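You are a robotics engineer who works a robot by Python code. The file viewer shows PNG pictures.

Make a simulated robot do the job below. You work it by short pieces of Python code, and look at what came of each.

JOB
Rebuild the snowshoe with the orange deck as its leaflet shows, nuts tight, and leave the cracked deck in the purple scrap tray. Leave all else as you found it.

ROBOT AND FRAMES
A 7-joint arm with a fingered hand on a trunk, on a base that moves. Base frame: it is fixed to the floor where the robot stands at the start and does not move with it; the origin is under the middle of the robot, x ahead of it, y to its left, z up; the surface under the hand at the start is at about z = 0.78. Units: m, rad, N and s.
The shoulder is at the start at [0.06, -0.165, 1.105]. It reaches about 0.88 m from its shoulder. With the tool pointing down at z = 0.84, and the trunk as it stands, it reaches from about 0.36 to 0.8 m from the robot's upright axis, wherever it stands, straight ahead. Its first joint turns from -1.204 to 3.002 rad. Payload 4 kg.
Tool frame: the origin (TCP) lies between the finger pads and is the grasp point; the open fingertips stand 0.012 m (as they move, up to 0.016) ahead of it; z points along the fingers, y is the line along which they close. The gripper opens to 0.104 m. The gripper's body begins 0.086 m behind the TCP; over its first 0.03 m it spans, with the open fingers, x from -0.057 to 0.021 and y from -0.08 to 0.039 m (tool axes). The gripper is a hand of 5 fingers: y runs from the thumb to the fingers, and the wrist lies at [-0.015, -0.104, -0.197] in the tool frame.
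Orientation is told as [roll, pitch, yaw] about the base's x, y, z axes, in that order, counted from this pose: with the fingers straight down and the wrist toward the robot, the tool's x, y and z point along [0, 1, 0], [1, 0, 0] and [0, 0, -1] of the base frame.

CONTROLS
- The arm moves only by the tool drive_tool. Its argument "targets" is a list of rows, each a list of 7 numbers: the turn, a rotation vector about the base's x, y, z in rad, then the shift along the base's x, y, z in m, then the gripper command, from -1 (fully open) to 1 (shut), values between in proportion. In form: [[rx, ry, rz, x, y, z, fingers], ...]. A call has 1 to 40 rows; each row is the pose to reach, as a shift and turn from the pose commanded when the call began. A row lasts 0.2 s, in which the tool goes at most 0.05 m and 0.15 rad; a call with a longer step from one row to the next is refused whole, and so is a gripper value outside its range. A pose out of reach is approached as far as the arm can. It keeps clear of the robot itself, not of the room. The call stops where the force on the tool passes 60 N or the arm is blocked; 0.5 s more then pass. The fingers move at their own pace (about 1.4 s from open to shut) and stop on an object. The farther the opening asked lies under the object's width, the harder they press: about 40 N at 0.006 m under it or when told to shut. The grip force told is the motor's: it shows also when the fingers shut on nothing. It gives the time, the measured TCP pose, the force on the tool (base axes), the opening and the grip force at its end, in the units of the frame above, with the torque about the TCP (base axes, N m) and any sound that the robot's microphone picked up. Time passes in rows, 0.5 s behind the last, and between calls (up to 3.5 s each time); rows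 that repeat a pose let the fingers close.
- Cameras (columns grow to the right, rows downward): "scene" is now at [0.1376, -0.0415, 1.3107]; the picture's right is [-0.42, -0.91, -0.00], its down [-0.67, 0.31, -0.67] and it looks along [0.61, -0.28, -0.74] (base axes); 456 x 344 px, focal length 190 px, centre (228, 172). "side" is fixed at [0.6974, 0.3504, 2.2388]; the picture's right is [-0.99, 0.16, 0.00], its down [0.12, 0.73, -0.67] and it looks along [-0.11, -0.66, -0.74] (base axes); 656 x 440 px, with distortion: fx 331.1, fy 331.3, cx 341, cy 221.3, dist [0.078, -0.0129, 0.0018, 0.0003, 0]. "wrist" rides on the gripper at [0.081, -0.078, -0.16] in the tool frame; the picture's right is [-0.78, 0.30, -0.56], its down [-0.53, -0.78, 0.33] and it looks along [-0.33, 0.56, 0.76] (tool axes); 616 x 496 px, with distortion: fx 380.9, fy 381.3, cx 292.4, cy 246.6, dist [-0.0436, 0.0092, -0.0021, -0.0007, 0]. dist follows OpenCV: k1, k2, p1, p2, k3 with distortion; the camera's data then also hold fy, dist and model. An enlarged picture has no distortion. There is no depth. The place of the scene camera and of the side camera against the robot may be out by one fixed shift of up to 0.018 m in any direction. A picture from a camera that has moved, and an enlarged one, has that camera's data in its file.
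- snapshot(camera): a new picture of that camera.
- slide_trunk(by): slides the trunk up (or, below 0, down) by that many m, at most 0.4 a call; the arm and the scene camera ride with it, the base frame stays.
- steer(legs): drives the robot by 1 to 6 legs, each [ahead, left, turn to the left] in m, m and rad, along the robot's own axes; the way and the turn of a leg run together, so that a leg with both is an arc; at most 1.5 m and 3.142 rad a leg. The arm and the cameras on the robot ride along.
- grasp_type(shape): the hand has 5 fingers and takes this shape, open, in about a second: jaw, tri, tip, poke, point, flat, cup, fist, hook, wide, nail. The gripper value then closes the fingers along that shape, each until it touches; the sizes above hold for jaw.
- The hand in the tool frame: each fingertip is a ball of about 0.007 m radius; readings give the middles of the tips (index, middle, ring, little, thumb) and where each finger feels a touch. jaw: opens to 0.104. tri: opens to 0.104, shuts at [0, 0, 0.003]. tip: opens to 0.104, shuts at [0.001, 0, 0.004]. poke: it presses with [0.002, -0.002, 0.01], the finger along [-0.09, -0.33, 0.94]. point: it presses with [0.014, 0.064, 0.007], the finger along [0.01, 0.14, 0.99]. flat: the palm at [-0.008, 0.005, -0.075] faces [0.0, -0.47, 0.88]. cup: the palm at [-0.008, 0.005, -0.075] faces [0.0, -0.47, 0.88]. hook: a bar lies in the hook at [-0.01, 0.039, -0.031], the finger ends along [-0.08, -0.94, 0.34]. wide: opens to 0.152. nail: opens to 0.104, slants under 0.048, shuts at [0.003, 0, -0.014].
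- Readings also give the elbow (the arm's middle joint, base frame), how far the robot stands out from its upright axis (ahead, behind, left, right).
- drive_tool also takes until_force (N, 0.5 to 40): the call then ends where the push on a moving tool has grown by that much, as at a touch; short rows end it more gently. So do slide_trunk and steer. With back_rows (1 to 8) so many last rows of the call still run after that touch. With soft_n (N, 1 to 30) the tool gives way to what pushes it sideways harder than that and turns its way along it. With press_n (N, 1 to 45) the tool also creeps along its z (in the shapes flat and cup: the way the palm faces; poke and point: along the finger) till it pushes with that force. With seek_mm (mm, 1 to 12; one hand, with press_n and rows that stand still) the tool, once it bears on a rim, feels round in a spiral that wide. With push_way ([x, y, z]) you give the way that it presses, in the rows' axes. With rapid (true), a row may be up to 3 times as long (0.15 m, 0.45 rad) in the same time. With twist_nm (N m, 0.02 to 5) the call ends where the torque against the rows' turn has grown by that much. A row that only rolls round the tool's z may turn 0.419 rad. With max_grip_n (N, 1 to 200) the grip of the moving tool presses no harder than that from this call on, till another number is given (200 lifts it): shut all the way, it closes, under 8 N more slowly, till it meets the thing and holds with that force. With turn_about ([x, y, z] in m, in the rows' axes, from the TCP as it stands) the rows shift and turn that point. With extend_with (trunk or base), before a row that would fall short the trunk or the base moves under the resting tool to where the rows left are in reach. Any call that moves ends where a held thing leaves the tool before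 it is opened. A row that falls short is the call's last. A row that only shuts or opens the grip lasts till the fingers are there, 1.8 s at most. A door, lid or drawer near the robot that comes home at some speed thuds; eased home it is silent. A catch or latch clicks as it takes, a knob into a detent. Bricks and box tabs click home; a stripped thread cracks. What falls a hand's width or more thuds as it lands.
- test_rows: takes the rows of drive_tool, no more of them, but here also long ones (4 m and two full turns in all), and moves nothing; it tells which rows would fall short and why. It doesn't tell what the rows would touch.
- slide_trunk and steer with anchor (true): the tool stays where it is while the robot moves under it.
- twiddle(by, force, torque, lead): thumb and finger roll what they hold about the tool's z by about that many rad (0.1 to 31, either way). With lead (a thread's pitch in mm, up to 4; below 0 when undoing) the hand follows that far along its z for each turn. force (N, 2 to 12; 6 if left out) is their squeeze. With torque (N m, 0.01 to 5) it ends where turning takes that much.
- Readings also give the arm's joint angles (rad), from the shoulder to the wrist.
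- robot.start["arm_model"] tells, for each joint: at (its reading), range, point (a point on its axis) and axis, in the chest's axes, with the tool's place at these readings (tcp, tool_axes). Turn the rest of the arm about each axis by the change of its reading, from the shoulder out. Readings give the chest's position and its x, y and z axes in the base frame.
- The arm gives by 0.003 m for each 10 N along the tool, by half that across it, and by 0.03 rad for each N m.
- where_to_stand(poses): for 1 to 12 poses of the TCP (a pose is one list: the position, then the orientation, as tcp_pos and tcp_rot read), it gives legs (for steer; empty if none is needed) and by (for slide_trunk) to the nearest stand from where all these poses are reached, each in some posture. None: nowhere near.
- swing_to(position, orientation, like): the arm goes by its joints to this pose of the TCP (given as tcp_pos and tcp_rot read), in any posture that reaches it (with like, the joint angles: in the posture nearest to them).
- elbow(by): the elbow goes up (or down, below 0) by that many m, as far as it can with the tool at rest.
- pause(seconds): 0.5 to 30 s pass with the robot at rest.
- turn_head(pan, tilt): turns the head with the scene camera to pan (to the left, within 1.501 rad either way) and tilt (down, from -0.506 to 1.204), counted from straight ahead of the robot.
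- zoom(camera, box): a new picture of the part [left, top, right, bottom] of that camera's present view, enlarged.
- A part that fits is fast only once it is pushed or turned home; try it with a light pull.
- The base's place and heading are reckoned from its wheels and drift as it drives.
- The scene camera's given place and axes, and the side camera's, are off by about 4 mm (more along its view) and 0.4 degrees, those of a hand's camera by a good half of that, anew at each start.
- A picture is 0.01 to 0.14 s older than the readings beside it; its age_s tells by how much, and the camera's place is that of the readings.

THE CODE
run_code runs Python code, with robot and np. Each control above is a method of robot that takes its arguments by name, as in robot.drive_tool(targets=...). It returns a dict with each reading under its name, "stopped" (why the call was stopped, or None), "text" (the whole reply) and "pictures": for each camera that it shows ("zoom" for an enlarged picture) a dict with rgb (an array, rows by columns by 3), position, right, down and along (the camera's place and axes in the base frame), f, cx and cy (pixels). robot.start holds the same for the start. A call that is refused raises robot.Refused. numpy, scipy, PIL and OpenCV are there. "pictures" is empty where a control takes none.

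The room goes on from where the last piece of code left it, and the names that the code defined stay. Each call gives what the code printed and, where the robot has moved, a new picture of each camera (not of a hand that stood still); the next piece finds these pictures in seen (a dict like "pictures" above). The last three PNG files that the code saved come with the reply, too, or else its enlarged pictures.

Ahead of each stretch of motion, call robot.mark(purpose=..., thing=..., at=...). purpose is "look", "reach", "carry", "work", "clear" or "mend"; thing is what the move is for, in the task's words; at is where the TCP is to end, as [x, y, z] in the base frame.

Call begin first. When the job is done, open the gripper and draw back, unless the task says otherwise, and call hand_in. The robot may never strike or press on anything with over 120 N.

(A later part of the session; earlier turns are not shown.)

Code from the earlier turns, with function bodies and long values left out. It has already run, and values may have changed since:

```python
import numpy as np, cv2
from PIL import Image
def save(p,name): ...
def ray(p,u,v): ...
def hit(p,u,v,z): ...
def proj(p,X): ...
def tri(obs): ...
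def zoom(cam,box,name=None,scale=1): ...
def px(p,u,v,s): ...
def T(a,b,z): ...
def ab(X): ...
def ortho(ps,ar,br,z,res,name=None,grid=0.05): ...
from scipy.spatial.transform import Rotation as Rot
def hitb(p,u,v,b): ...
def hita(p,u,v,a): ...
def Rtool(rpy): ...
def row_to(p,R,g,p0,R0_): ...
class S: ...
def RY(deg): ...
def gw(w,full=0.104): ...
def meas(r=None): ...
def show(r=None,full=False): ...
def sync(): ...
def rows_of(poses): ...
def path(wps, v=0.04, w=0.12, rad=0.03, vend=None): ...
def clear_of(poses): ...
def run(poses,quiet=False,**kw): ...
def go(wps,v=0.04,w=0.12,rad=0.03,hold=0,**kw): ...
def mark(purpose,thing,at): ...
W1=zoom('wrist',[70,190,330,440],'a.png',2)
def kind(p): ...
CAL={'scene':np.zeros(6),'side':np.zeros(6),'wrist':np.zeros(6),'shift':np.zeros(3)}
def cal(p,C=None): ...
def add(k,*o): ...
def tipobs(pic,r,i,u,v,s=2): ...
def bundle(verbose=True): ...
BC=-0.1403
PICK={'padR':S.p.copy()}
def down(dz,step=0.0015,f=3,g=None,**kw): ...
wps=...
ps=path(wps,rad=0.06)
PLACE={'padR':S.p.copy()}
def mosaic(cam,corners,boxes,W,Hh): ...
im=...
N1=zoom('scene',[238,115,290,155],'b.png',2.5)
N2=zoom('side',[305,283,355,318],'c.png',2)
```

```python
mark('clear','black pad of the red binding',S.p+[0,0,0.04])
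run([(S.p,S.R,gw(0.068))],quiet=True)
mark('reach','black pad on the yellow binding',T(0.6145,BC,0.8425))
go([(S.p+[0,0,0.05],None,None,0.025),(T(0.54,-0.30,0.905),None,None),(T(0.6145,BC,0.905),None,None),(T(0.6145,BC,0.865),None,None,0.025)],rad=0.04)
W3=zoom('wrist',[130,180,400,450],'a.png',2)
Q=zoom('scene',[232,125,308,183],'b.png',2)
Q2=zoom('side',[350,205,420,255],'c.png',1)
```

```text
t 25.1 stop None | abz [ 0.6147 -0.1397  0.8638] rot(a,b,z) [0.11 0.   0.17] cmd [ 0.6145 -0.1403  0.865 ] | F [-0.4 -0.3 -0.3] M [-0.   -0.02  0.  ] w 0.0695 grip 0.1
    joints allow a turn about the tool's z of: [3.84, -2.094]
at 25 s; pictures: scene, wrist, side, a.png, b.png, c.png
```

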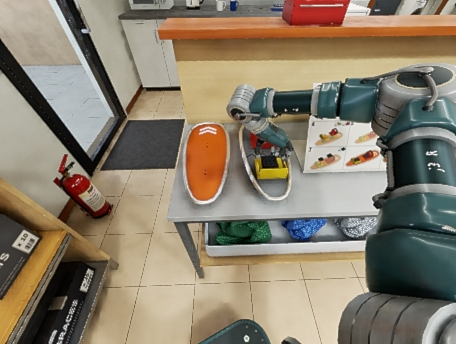

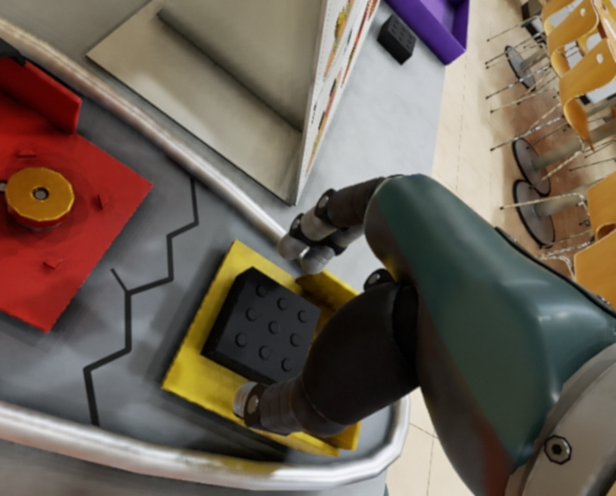

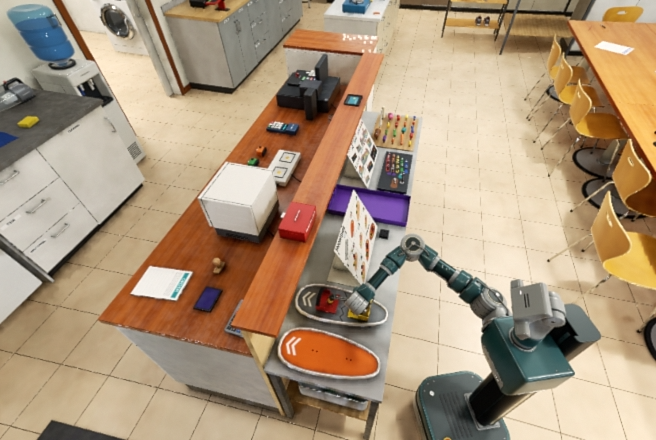

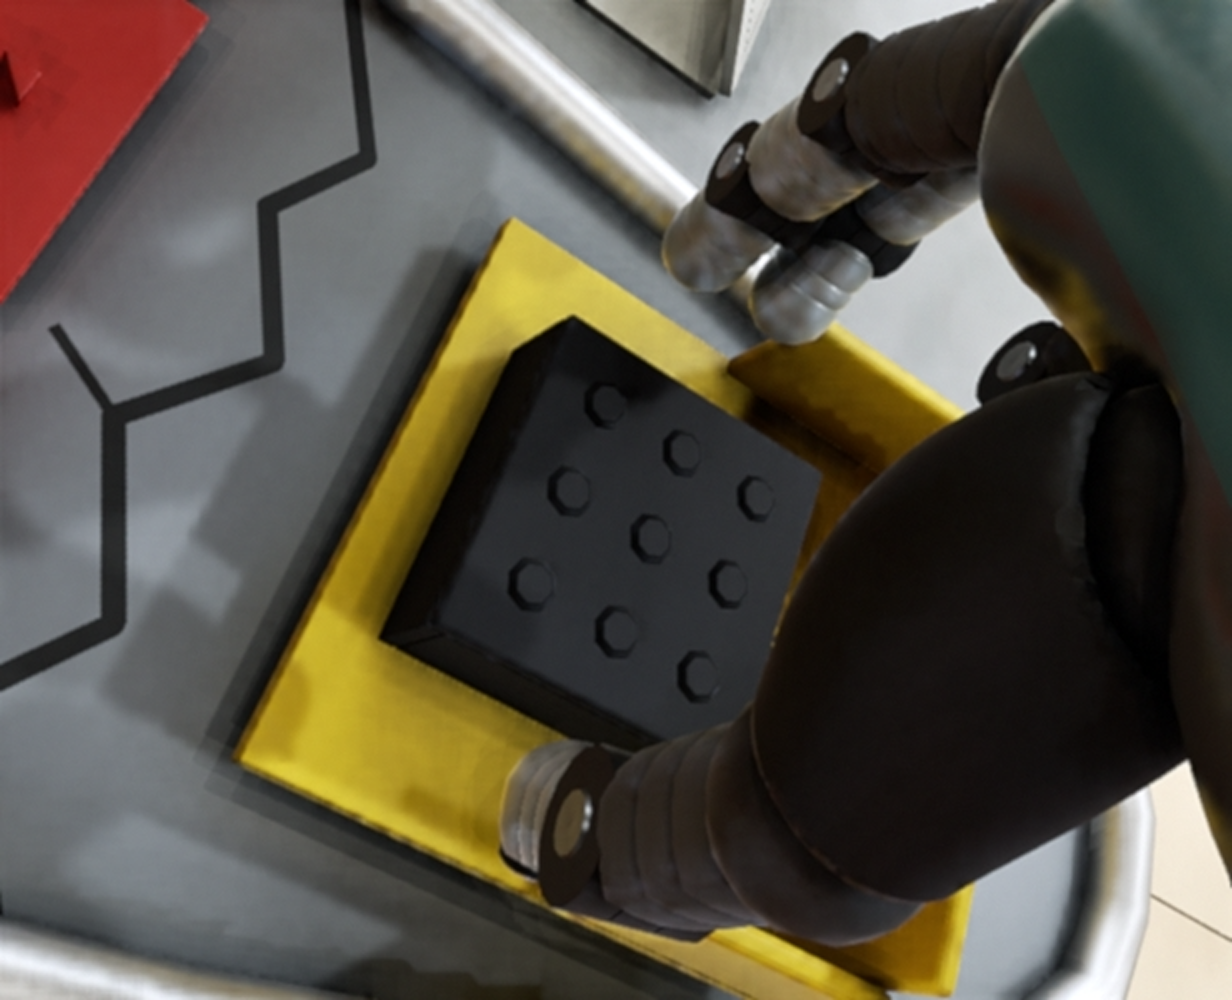

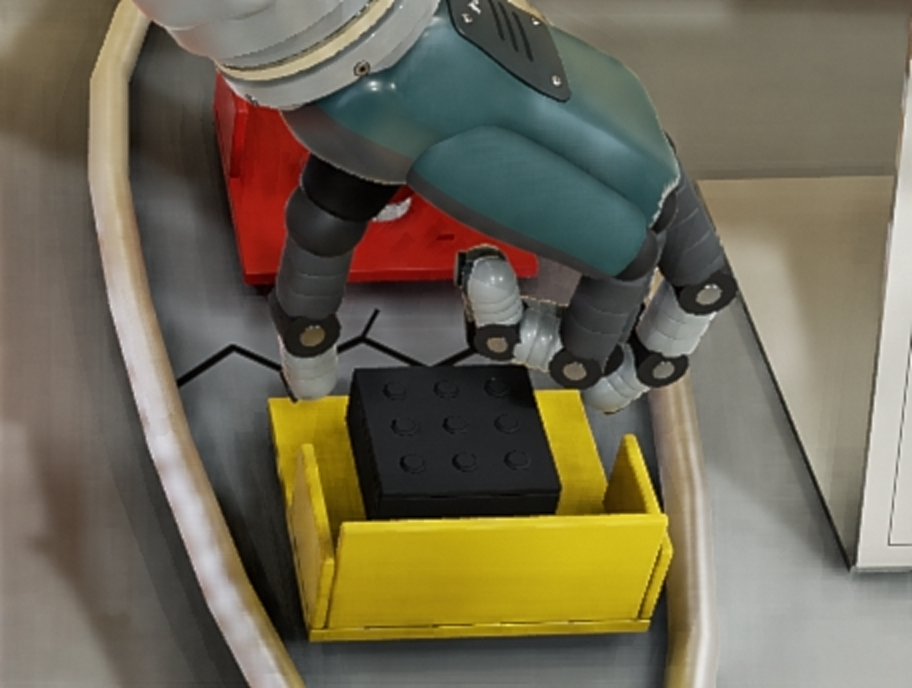

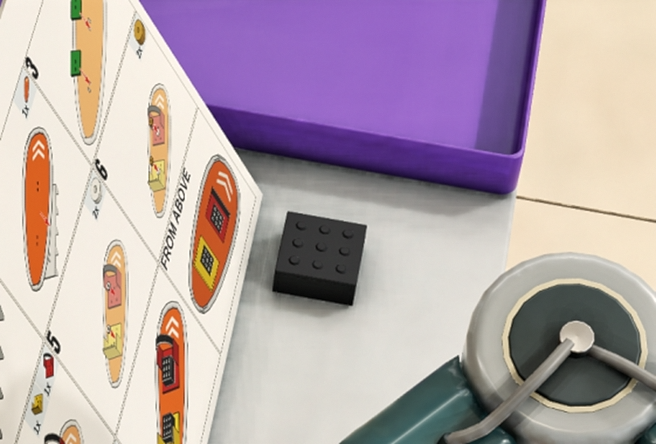

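```python
def at(p,u,v,z,s=2):
    p,u,v=px(p,u,v,s); return ab(hit(cal(p),u,v,z))
print(at(W3,652,537,0.8470),at(W3,574,317,0.8455),at(W3,441,626,0.8455))
W4=zoom('wrist',[0,130,130,235])
go([(T(0.6145,BC,0.8425),None,None)],v=0.012,until_force=5)
assert not S.r['stopped']
run([(S.p,S.R,1.0)],max_grip_n=25)
PICK['padY']=S.p.copy()
mark('carry','black pad of the yellow binding',T(0.487,-0.645,0.801))
run([(S.p+[0,0,dz],S.R,1.0) for dz in (0.002,0.004,0.007,0.011,0.016,0.021,0.026,0.031,0.036)],until_force=22)
W=zoom('wrist',[130,160,430,430],'a.png',2)
Image.fromarray(W4['rgb']).save('b.png')
```

```text
[ 0.607836   -0.13895182  0.847     ] [ 0.6326362  -0.16441794  0.8455    ] [ 0.63213163 -0.1131324   0.8455    ]
t 26.4 stop None | abz [ 0.6141 -0.14    0.8412] rot(a,b,z) [0.11 0.   0.17] cmd [ 0.6145 -0.1403  0.8425] | F [-0.1  0.3 -0.2] M [ 0.03  0.01 -0.01] w 0.0695 grip 0.1
    joints allow a turn about the tool's z of: [3.84, -2.094]
t 28.4 stop None | abz [ 0.6141 -0.1402  0.841 ] rot(a,b,z) [0.11 0.   0.23] cmd [ 0.6145 -0.1403  0.8425] | F [-0.5 -1.3 -0.6] M [-0.01 -0.01  0.05] w 0.0425 grip 25.3
    mean force: [-0.29, -0.51, -0.12]
    touch: [[0.0086, 0.0274, 0.0044], [-0.0095, 0.0268, 0.0036], -, -, [-0.0006, -0.0253, 0.0028]]
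    joints allow a turn about the tool's z of: [3.84, -2.094]
t 30.6 stop None | abz [ 0.6145 -0.1392  0.8774] rot(a,b,z) [0.11 0.   0.17] cmd [ 0.6145 -0.1403  0.8785] | F [-0.5  0.3  0.2] M [-0.01  0.03  0.01] w 0.0416 grip 25.2
    touch: [[0.0088, 0.0275, 0.0044], [-0.0089, 0.0278, 0.0039], -, -, [0.0001, -0.025, 0.0028]]
    joints allow a turn about the tool's z of: [3.84, -2.094]
    heard: pop
at 31 s; pictures: scene, wrist, side, a.png, b.png
```

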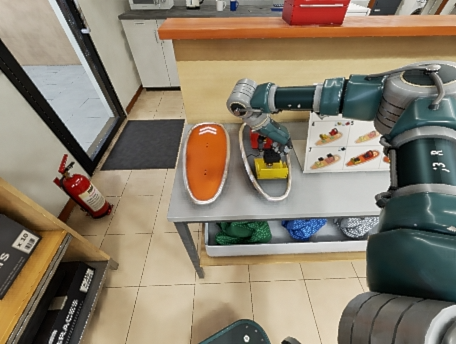

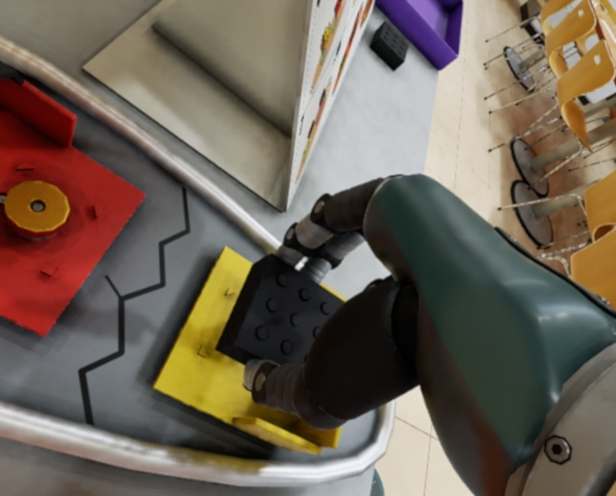

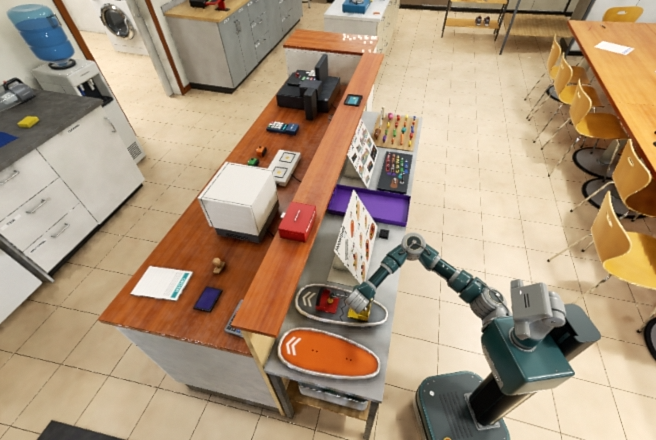

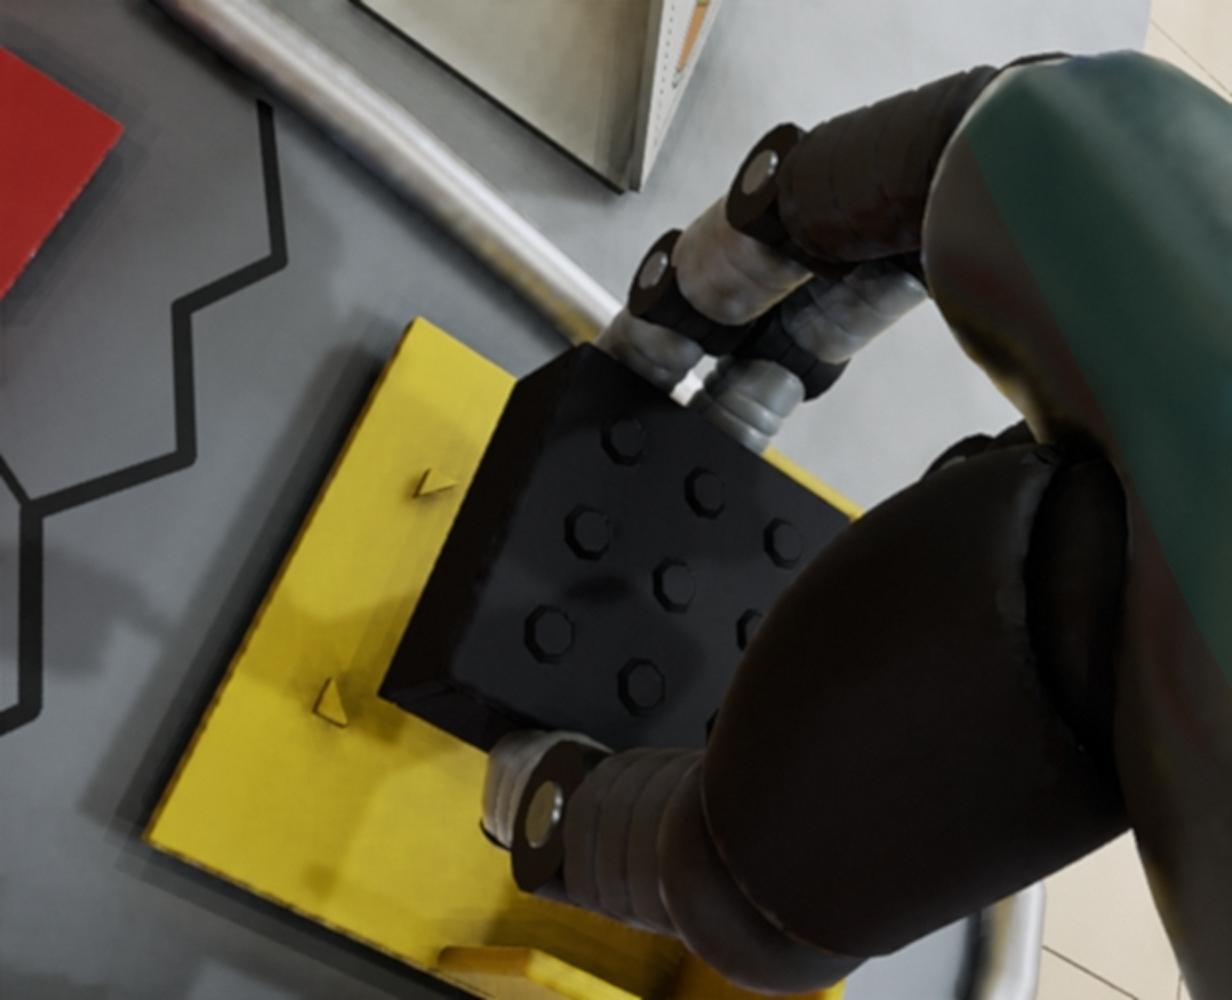

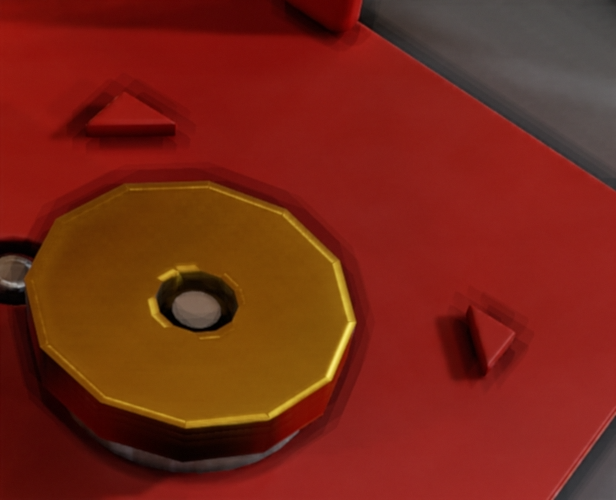

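```python
go([(T(0.6145,BC,0.905),None,None),(T(0.52,-0.27,0.905),None,None),(T(0.4905,-0.62,0.865),None,None),(T(0.4905,-0.645,0.835),None,None),(T(0.4905,-0.645,0.806),None,None,0.02)],rad=0.06)
down(0.012)
PLACE['padY']=S.p.copy()
N3=zoom('scene',[243,145,295,185],'a.png',2.5)
N4=zoom('side',[335,290,385,324],'b.png',2)
```

```text
t 34.5 stop None | abz [ 0.4891 -0.6447  0.8036] rot(a,b,z) [ 0.11 -0.06  0.23] cmd [ 0.4905 -0.645   0.806 ] | F [-0.4 -0.1 -1.1] M [ 0.03 -0.01  0.  ] w 0.0417 grip 25.1
    touch: [[0.0086, 0.0269, 0.0037], [-0.0088, 0.0264, 0.004], -, -, [-0.0005, -0.0249, 0.0037]]
    joints allow a turn about the tool's z of: [1.047, -1.047]
t 36.5 stop stopped in row 8: the force on the tool changed by as much as was asked; the commanded pose now lies on the row's line, as far along as the tool got | abz [ 0.4877 -0.6448  0.7975] rot(a,b,z) [ 0.11 -0.06  0.17] cmd [ 0.4877 -0.6448  0.7975] | F [ 0.6 -0.1  1.2] M [ 0.01 -0.02  0.  ] w 0.0417 grip 24.9
    touch: [[0.0075, 0.027, 0.0036], [-0.0088, 0.0262, 0.0039], -, -, [0.0006, -0.0256, 0.0029]]
    joints allow a turn about the tool's z of: [1.047, -1.047]
    stopped in row 8: the force on the tool changed by as much as was asked; the commanded pose now lies on the row's line, as far along as the tool got
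at 36 s; pictures: scene, wrist, side, a.png, b.png
```

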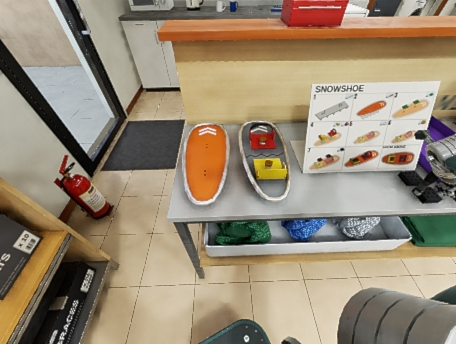

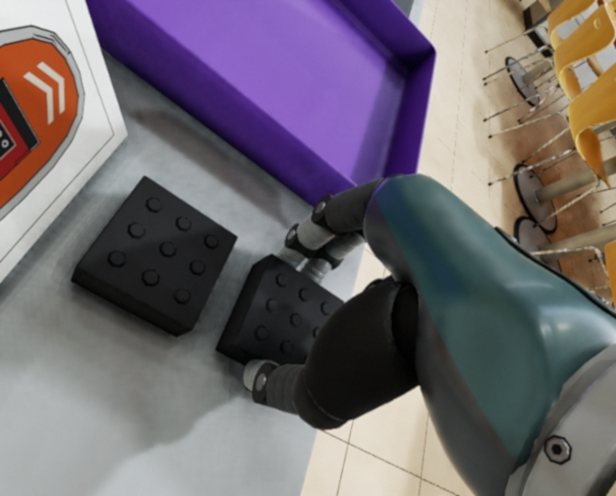

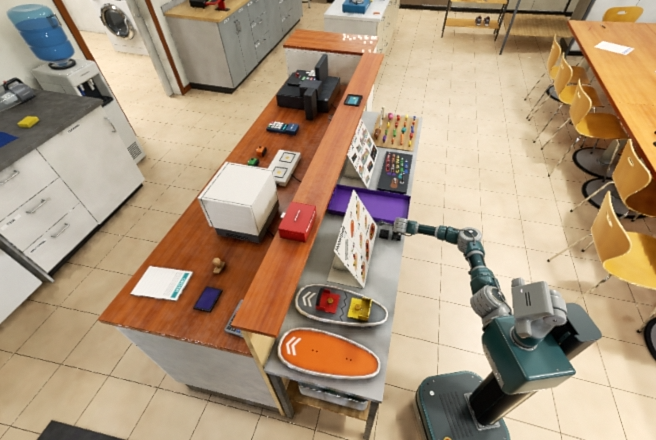

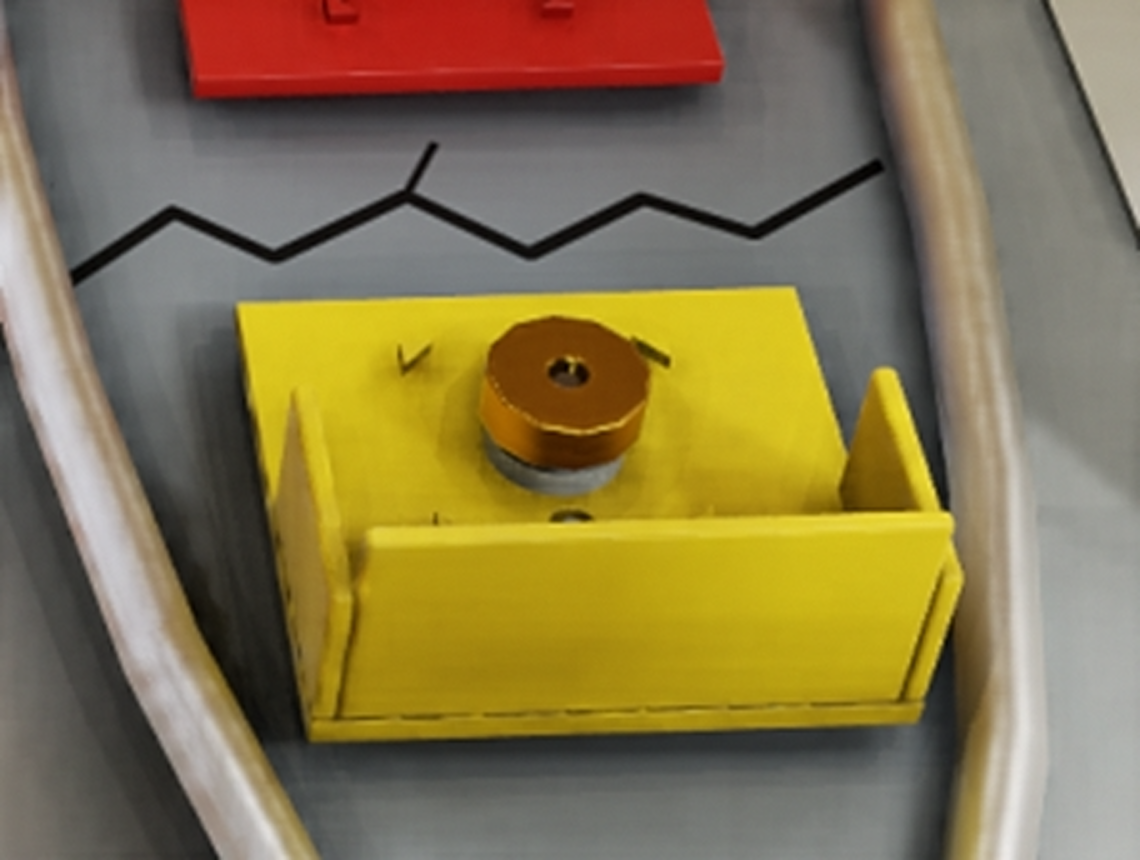

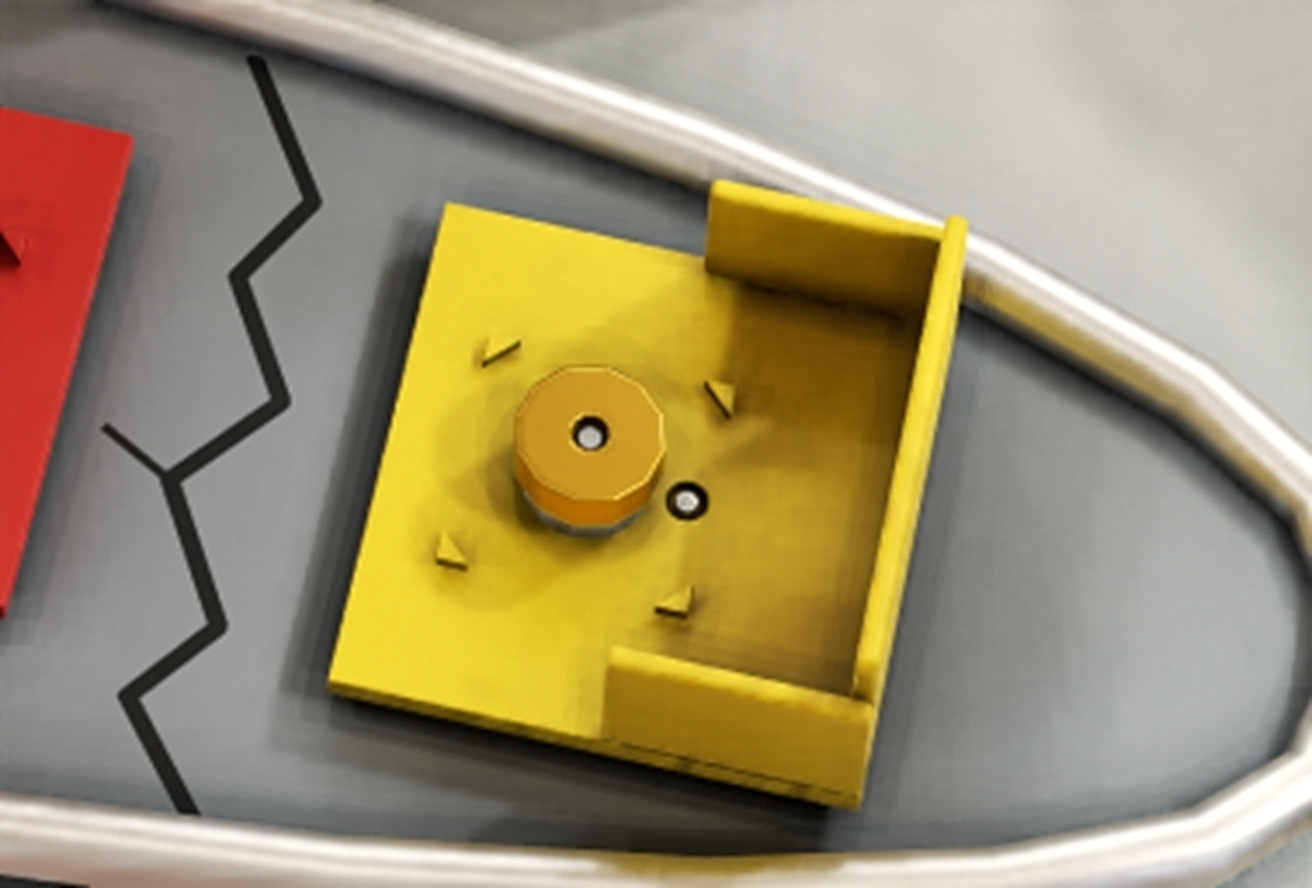

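```python
add('nutR',px(N1,551,514,2.5),px(N2,658,445,2),px(W4,196,303,1))
add('nutY',px(N3,568,372,2.5),px(N4,590,432,2))
add('yelpad_c',px(W3,652,537,2)); add('yelpad_fr',px(W3,574,317,2)); add('yelpad_fl',px(W3,441,626,2)); add('yel_fr',px(W3,514,218,2)); add('crack_tip',px(W3,55,327,2)); add('red_nr',px(W3,209,17,2))
add('crack_4',px(W3,267,207,2)); add('crack_5',px(W3,367,158,2)); add('crack_2',px(W3,113,624,2))
PT=bundle(False)
for k in ('nutR','nutY','yelpad_c','redpad_c','crack_tip','h1','h2','h3','h4'): print(k,np.round(ab(PT[k]),4))
print(CAL)
print('nut rim',at(W4,355,320,ab(PT['nutR'])[2],1),at(W4,28,283,ab(PT['nutR'])[2],1))
print('nut bottom near',ab(hita(cal(N3),*px(N3,565,468,2.5)[1:],ab(PT['nutY'])[0]-0.012)),'washer bottom',ab(hita(cal(N3),*px(N3,560,494,2.5)[1:],ab(PT['nutY'])[0]-0.011)))
mark('clear','black pad of the yellow binding',S.p+[0,0,0.05])
run([(S.p,S.R,gw(0.068))],quiet=True)
go([(S.p+[0,0,0.05],None,None,0.025),(T(0.50,-0.56,0.875),None,None)],rad=0.04)
mark('reach','nut on the yellow binding',T(0.607,-0.140,0.841))
S.r=robot.grasp_type(shape='tip'); S.g=-1; show(full=True)
go([(T(0.54,-0.30,0.90),None,gw(0.05)),(T(0.607,-0.140,0.90),None,gw(0.04)),(T(0.607,-0.140,0.866),None,None,0.02)],rad=0.04)
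print(S.r['fingertips'])
W5=zoom('wrist',[170,220,370,420],'a.png',2)
Q=zoom('scene',[232,125,308,183],'b.png',2)
```

```text
nutR [ 0.7352 -0.1409  0.8423]
nutY [ 0.6057 -0.1399  0.8424]
yelpad_c [ 0.606  -0.1397  0.8476]
redpad_c [ 0.7357 -0.141   0.8475]
crack_tip [ 0.692  -0.136   0.8151]
h1 [0.7555 0.0824 0.8079]
h2 [0.7373 0.0826 0.808 ]
h3 [0.6085 0.0838 0.8071]
h4 [0.5906 0.084  0.807 ]
{'scene': array([-0.00079349, -0.00242915,  0.00074232,  0.00109358,  0.00384809,
        0.00872119]), 'side': array([0.00159056, 0.00187015, 0.00294437, 0.00360051, 0.00204468,
       0.00712314]), 'wrist': array([ 0.00281779, -0.00046949,  0.0015811 , -0.00727084,  0.00273113,
        0.0066585 ]), 'shift': array([ 0.00388686,  0.0049722 , -0.0053657 ])}
nut rim [ 0.72370073 -0.14761073  0.8422538 ] [ 0.74640975 -0.13406133  0.8422538 ]
nut bottom near [ 0.59369513 -0.13877504  0.83281796] washer bottom [ 0.59469513 -0.13923076  0.82568502]
t 39.6 stop None | abz [ 0.5021 -0.5611  0.8755] rot(a,b,z) [ 0.   -0.06  0.17] cmd [ 0.5   -0.56   0.875] | F [ 0.  -1.1  0.5] M [ 0.   -0.01  0.01] w 0.0691 grip 0.0
    joints allow a turn about the tool's z of: [1.745, -1.222]
t 40.5 stop None | abz [ 0.5021 -0.5611  0.8756] rot(a,b,z) [ 0.11 -0.06  0.17] cmd [ 0.5   -0.56   0.875] | F [0.3 0.1 0. ] M [ 0.04 -0.03  0.01] w 0.0907 grip 0.0
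time_s: 40.5
tcp_pos: [0.2467, -0.7114, 0.8756]
tcp_rot: [0.001, 0.002, -1.964]
ft_force: [0.3, 0.0, 0.0]
moment: [0.03, -0.04, 0.01]
width: 0.0907
grip_force: 0.0
shape: tip
fingertips: [[0.0001, 0.0582, 0.0016], [-0.0091, -0.0041, -0.0448], [-0.0246, -0.0072, -0.0562], [-0.0372, -0.0078, -0.062], [-0.0015, -0.0594, 0.0006]]
joint angles: [1.986, 1.92, -1.916, 1.602, -2.356, 1.667, -1.524]
elbow: [-0.0283, -0.4939, 1.063]
trunk travel left (down, up): [-0.6, 0.31]
robot x, y, heading: [0.0018, -0.0006, -0.002]
stands out: [0.325, 0.24, 0.24, 0.775]
chest position: [0.0008, -0.0053, 1.1078]
chest axes: [[1.0, 0.0, -0.0003], [0.0, 1.0, 0.0047], [0.0003, -0.0047, 1.0]]
head pan, tilt: [-0.429, 0.831]
t 44.0 stop None | abz [ 0.6093 -0.1388  0.8653] rot(a,b,z) [0.11 0.   0.17] cmd [ 0.607 -0.14   0.866] | F [1.  0.8 0.3] M [-0.01 -0.01  0.02] w 0.0726 grip 0.1
    joints allow a turn about the tool's z of: [3.84, -2.094]
[[-0.0002, 0.0496, 0.0051], [-0.0081, -0.0037, -0.0484], [-0.0246, -0.0072, -0.0562], [-0.0372, -0.0082, -0.0622], [-0.0004, -0.0278, 0.0029]]
at 45 s; pictures: scene, wrist, side, a.png, b.png
```

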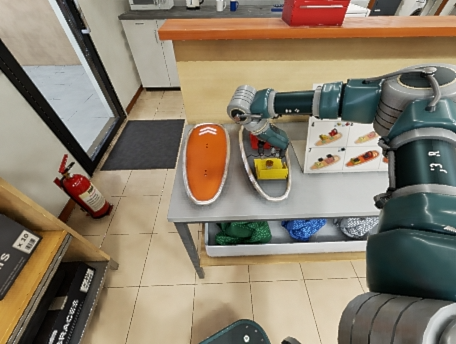

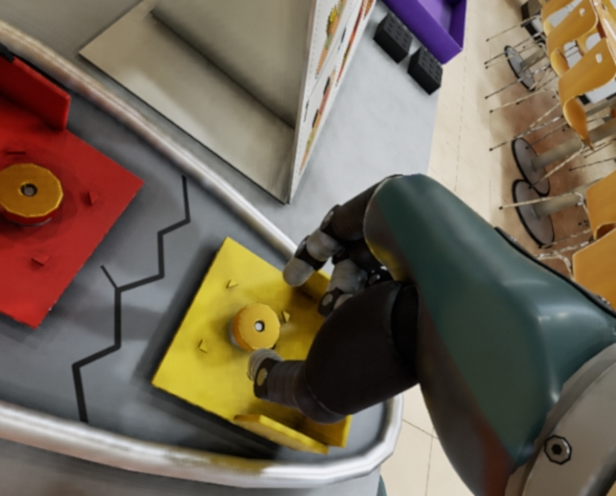

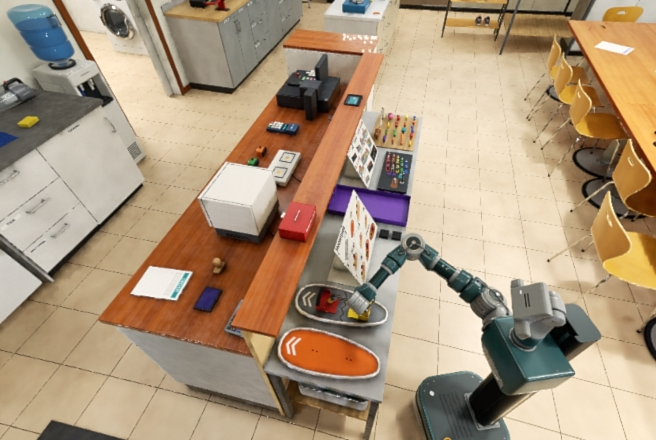

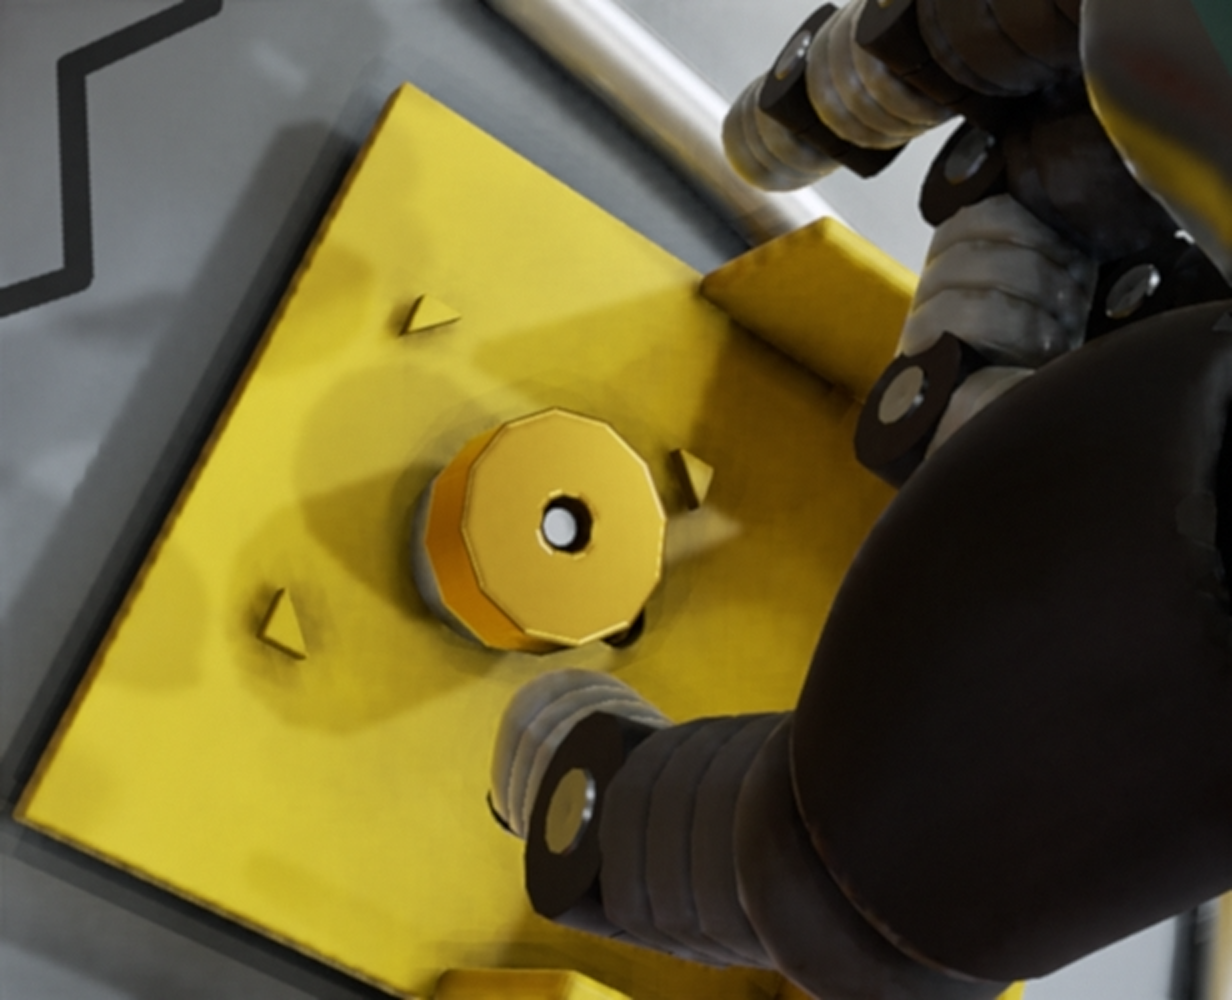

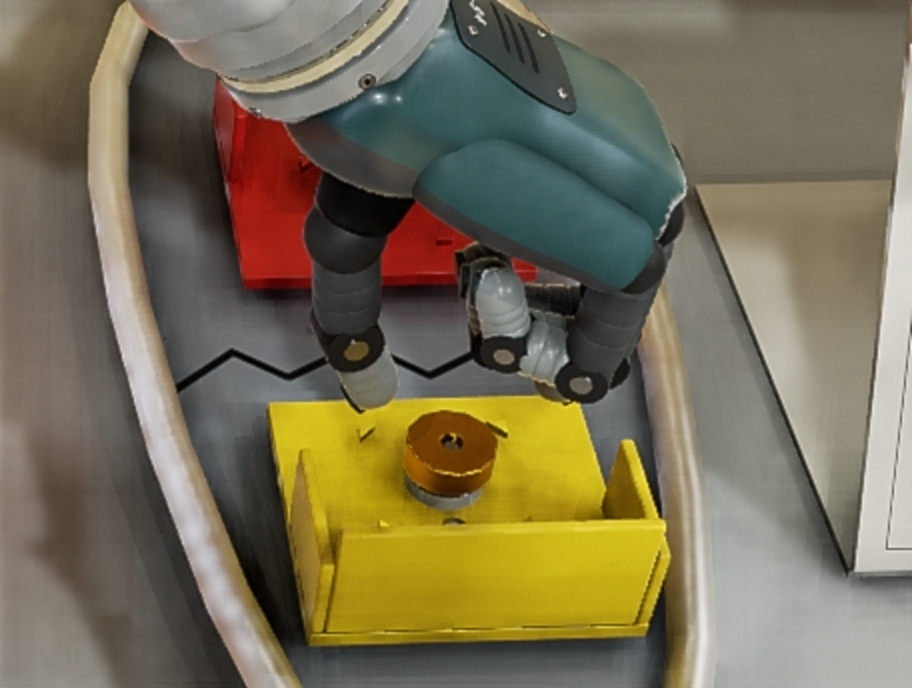

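```python
def overlay(p,name,tips=True,pts=(),circ=(),s=2,r=None,C=None):
    im=cv2.resize(p['rgb'],None,fx=s,fy=s,interpolation=cv2.INTER_CUBIC).copy(); q=cal(p,C)
    def P2(X): return (proj(q,X)+0.5)*s-0.5
    if tips:
        r=r or S.r; pp,R=meas(r)
        for t in np.array(r['fingertips'])[[0,1,4]]:
            X=pp+R@t; d=X-q['position']; d/=np.linalg.norm(d); e1=np.cross(d,[0,0,1]);e1/=np.linalg.norm(e1);e2=np.cross(d,e1)
            c=[X+0.007*(np.cos(a)*e1+np.sin(a)*e2) for a in np.linspace(0,6.283,40)]
            cv2.polylines(im,[np.int32(P2(np.array(c)))],True,(0,255,0),1,cv2.LINE_AA)
    for X in pts:
        u,v=P2(X)[0]; cv2.drawMarker(im,(int(round(u)),int(round(v))),(0,255,255),cv2.MARKER_CROSS,14,1)
    for X,rr in circ:
        c=[X+rr*np.array([np.cos(a),np.sin(a),0]) for a in np.linspace(0,6.283,60)]
        cv2.polylines(im,[np.int32(np.round(P2(np.array(c))))],True,(0,255,255),1,cv2.LINE_AA)
    Image.fromarray(im).save(name)
Z0={k:v*0 for k,v in CAL.items()}
W5b=zoom('wrist',[220,220,370,410])
overlay(W5b,'a.png',pts=[T(.607,-.141,.842)],C=Z0)
overlay(Q,'b.png',pts=[T(.607,-.141,.842)])
print(ab(hit(W5,*px(W5,566,524,2)[1:],0.8415)),at(W5,566,524,0.8415))
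```

```text
[ 0.60914015 -0.13794427  0.8415    ] [ 0.60560943 -0.13903741  0.8415    ]
at 45 s; pictures: a.png, b.png
```

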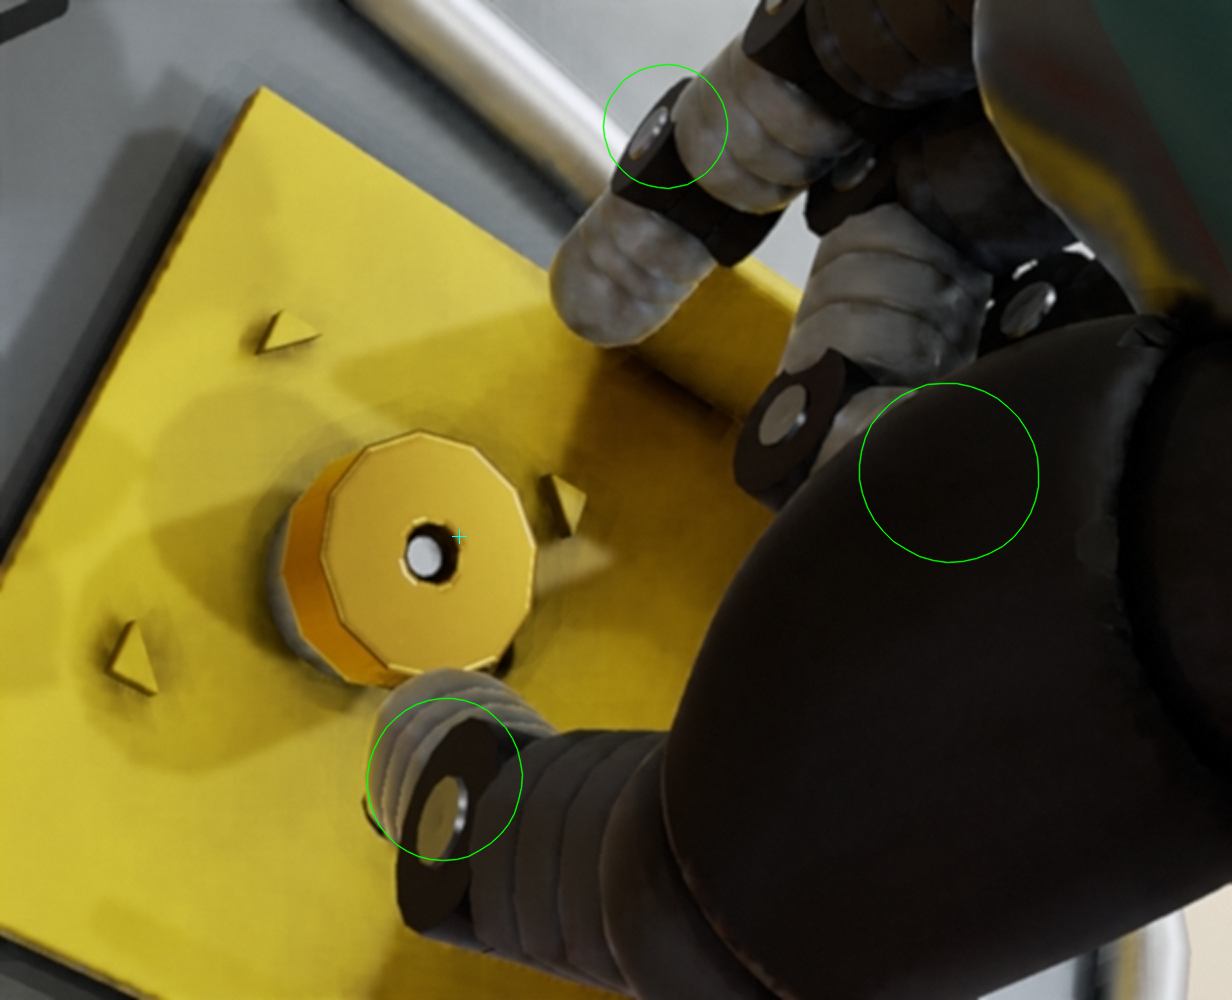

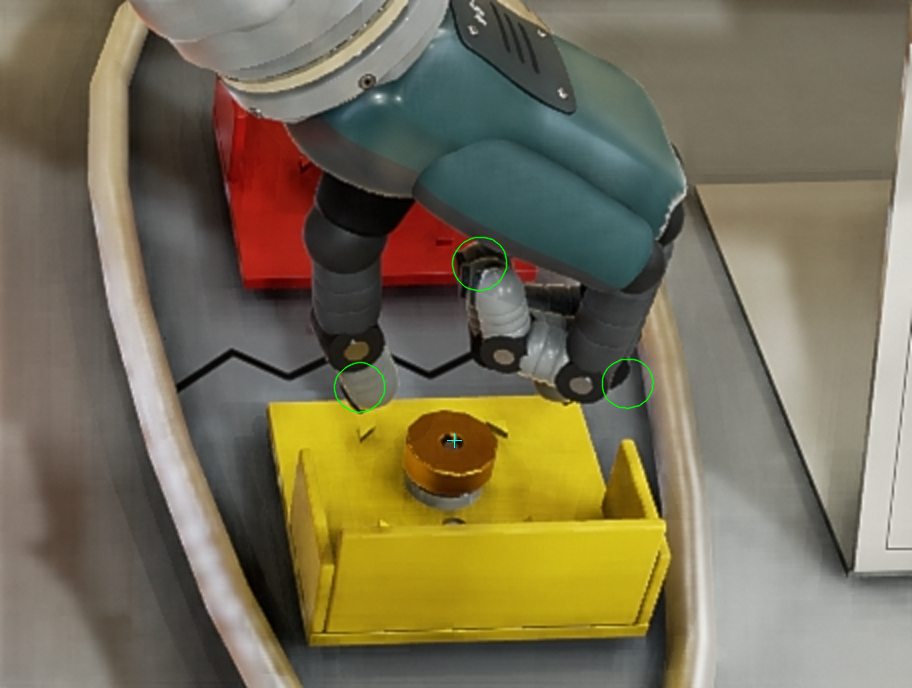

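```python
r=robot.test_rows(targets=[[0,0,0,0,0,0,S.g]]); print(r)
print(ab(np.array(W5['position'])),ab(np.array(W5b['position'])))
# mount of the wrist camera in the tool frame, from the start
p_,R_=meas(robot.start); w0=robot.start['pictures']['wrist']
Mw=np.array([w0['right'],w0['down'],w0['along']]).T
CAMR=R_.T@Mw; CAMP=R_.T@(np.array(w0['position'])-p_); print(CAMP,CAMR.T)
def toolpose(p):
    M=np.array([p['right'],p['down'],p['along']]).T; R=Rot.from_matrix(M@CAMR.T).as_matrix(); return np.array(p['position'])-R@CAMP,R
pp,RR=toolpose(W5b); print(ab(pp),np.degrees(ab(Rot.from_matrix(RR@RY(-90).T).as_rotvec())))
pp,RR=toolpose(W1); print(ab(pp))
W6=zoom('wrist',[0,30,340,400],'a.png',2)
```

```text
{'stopped': None, 'text': 'every row is in reach\nfingertips at the last pose, as now bent (base frame): [[0.498, -0.389, 0.862], [0.501, -0.357, 0.914], [0.487, -0.348, 0.922], [0.478, -0.343, 0.928], [0.517, -0.342, 0.864]]', 'every row is in reach': '', 'fingertips at the last pose, as now bent (base frame)': [[0.498, -0.389, 0.862], [0.501, -0.357, 0.914], [0.487, -0.348, 0.922], [0.478, -0.343, 0.928], [0.517, -0.342, 0.864]], 'pictures': {}}
[ 0.68890027 -0.06021347  1.0269    ] [ 0.68895394 -0.06008263  1.0269    ]
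[ 0.08121688 -0.07765856 -0.1583603 ] [[-0.77618726  0.29524455 -0.55714901]
 [-0.53366349 -0.77806811  0.33121157]
 [-0.33572382  0.55446252  0.76157599]]
[ 0.60811607 -0.13812922  0.86853653] [-0.01468659 -0.01635027  0.24568018]
[ 0.72756864 -0.14077087  0.89356848]
at 45 s; pictures: scene, wrist, side, a.png
```

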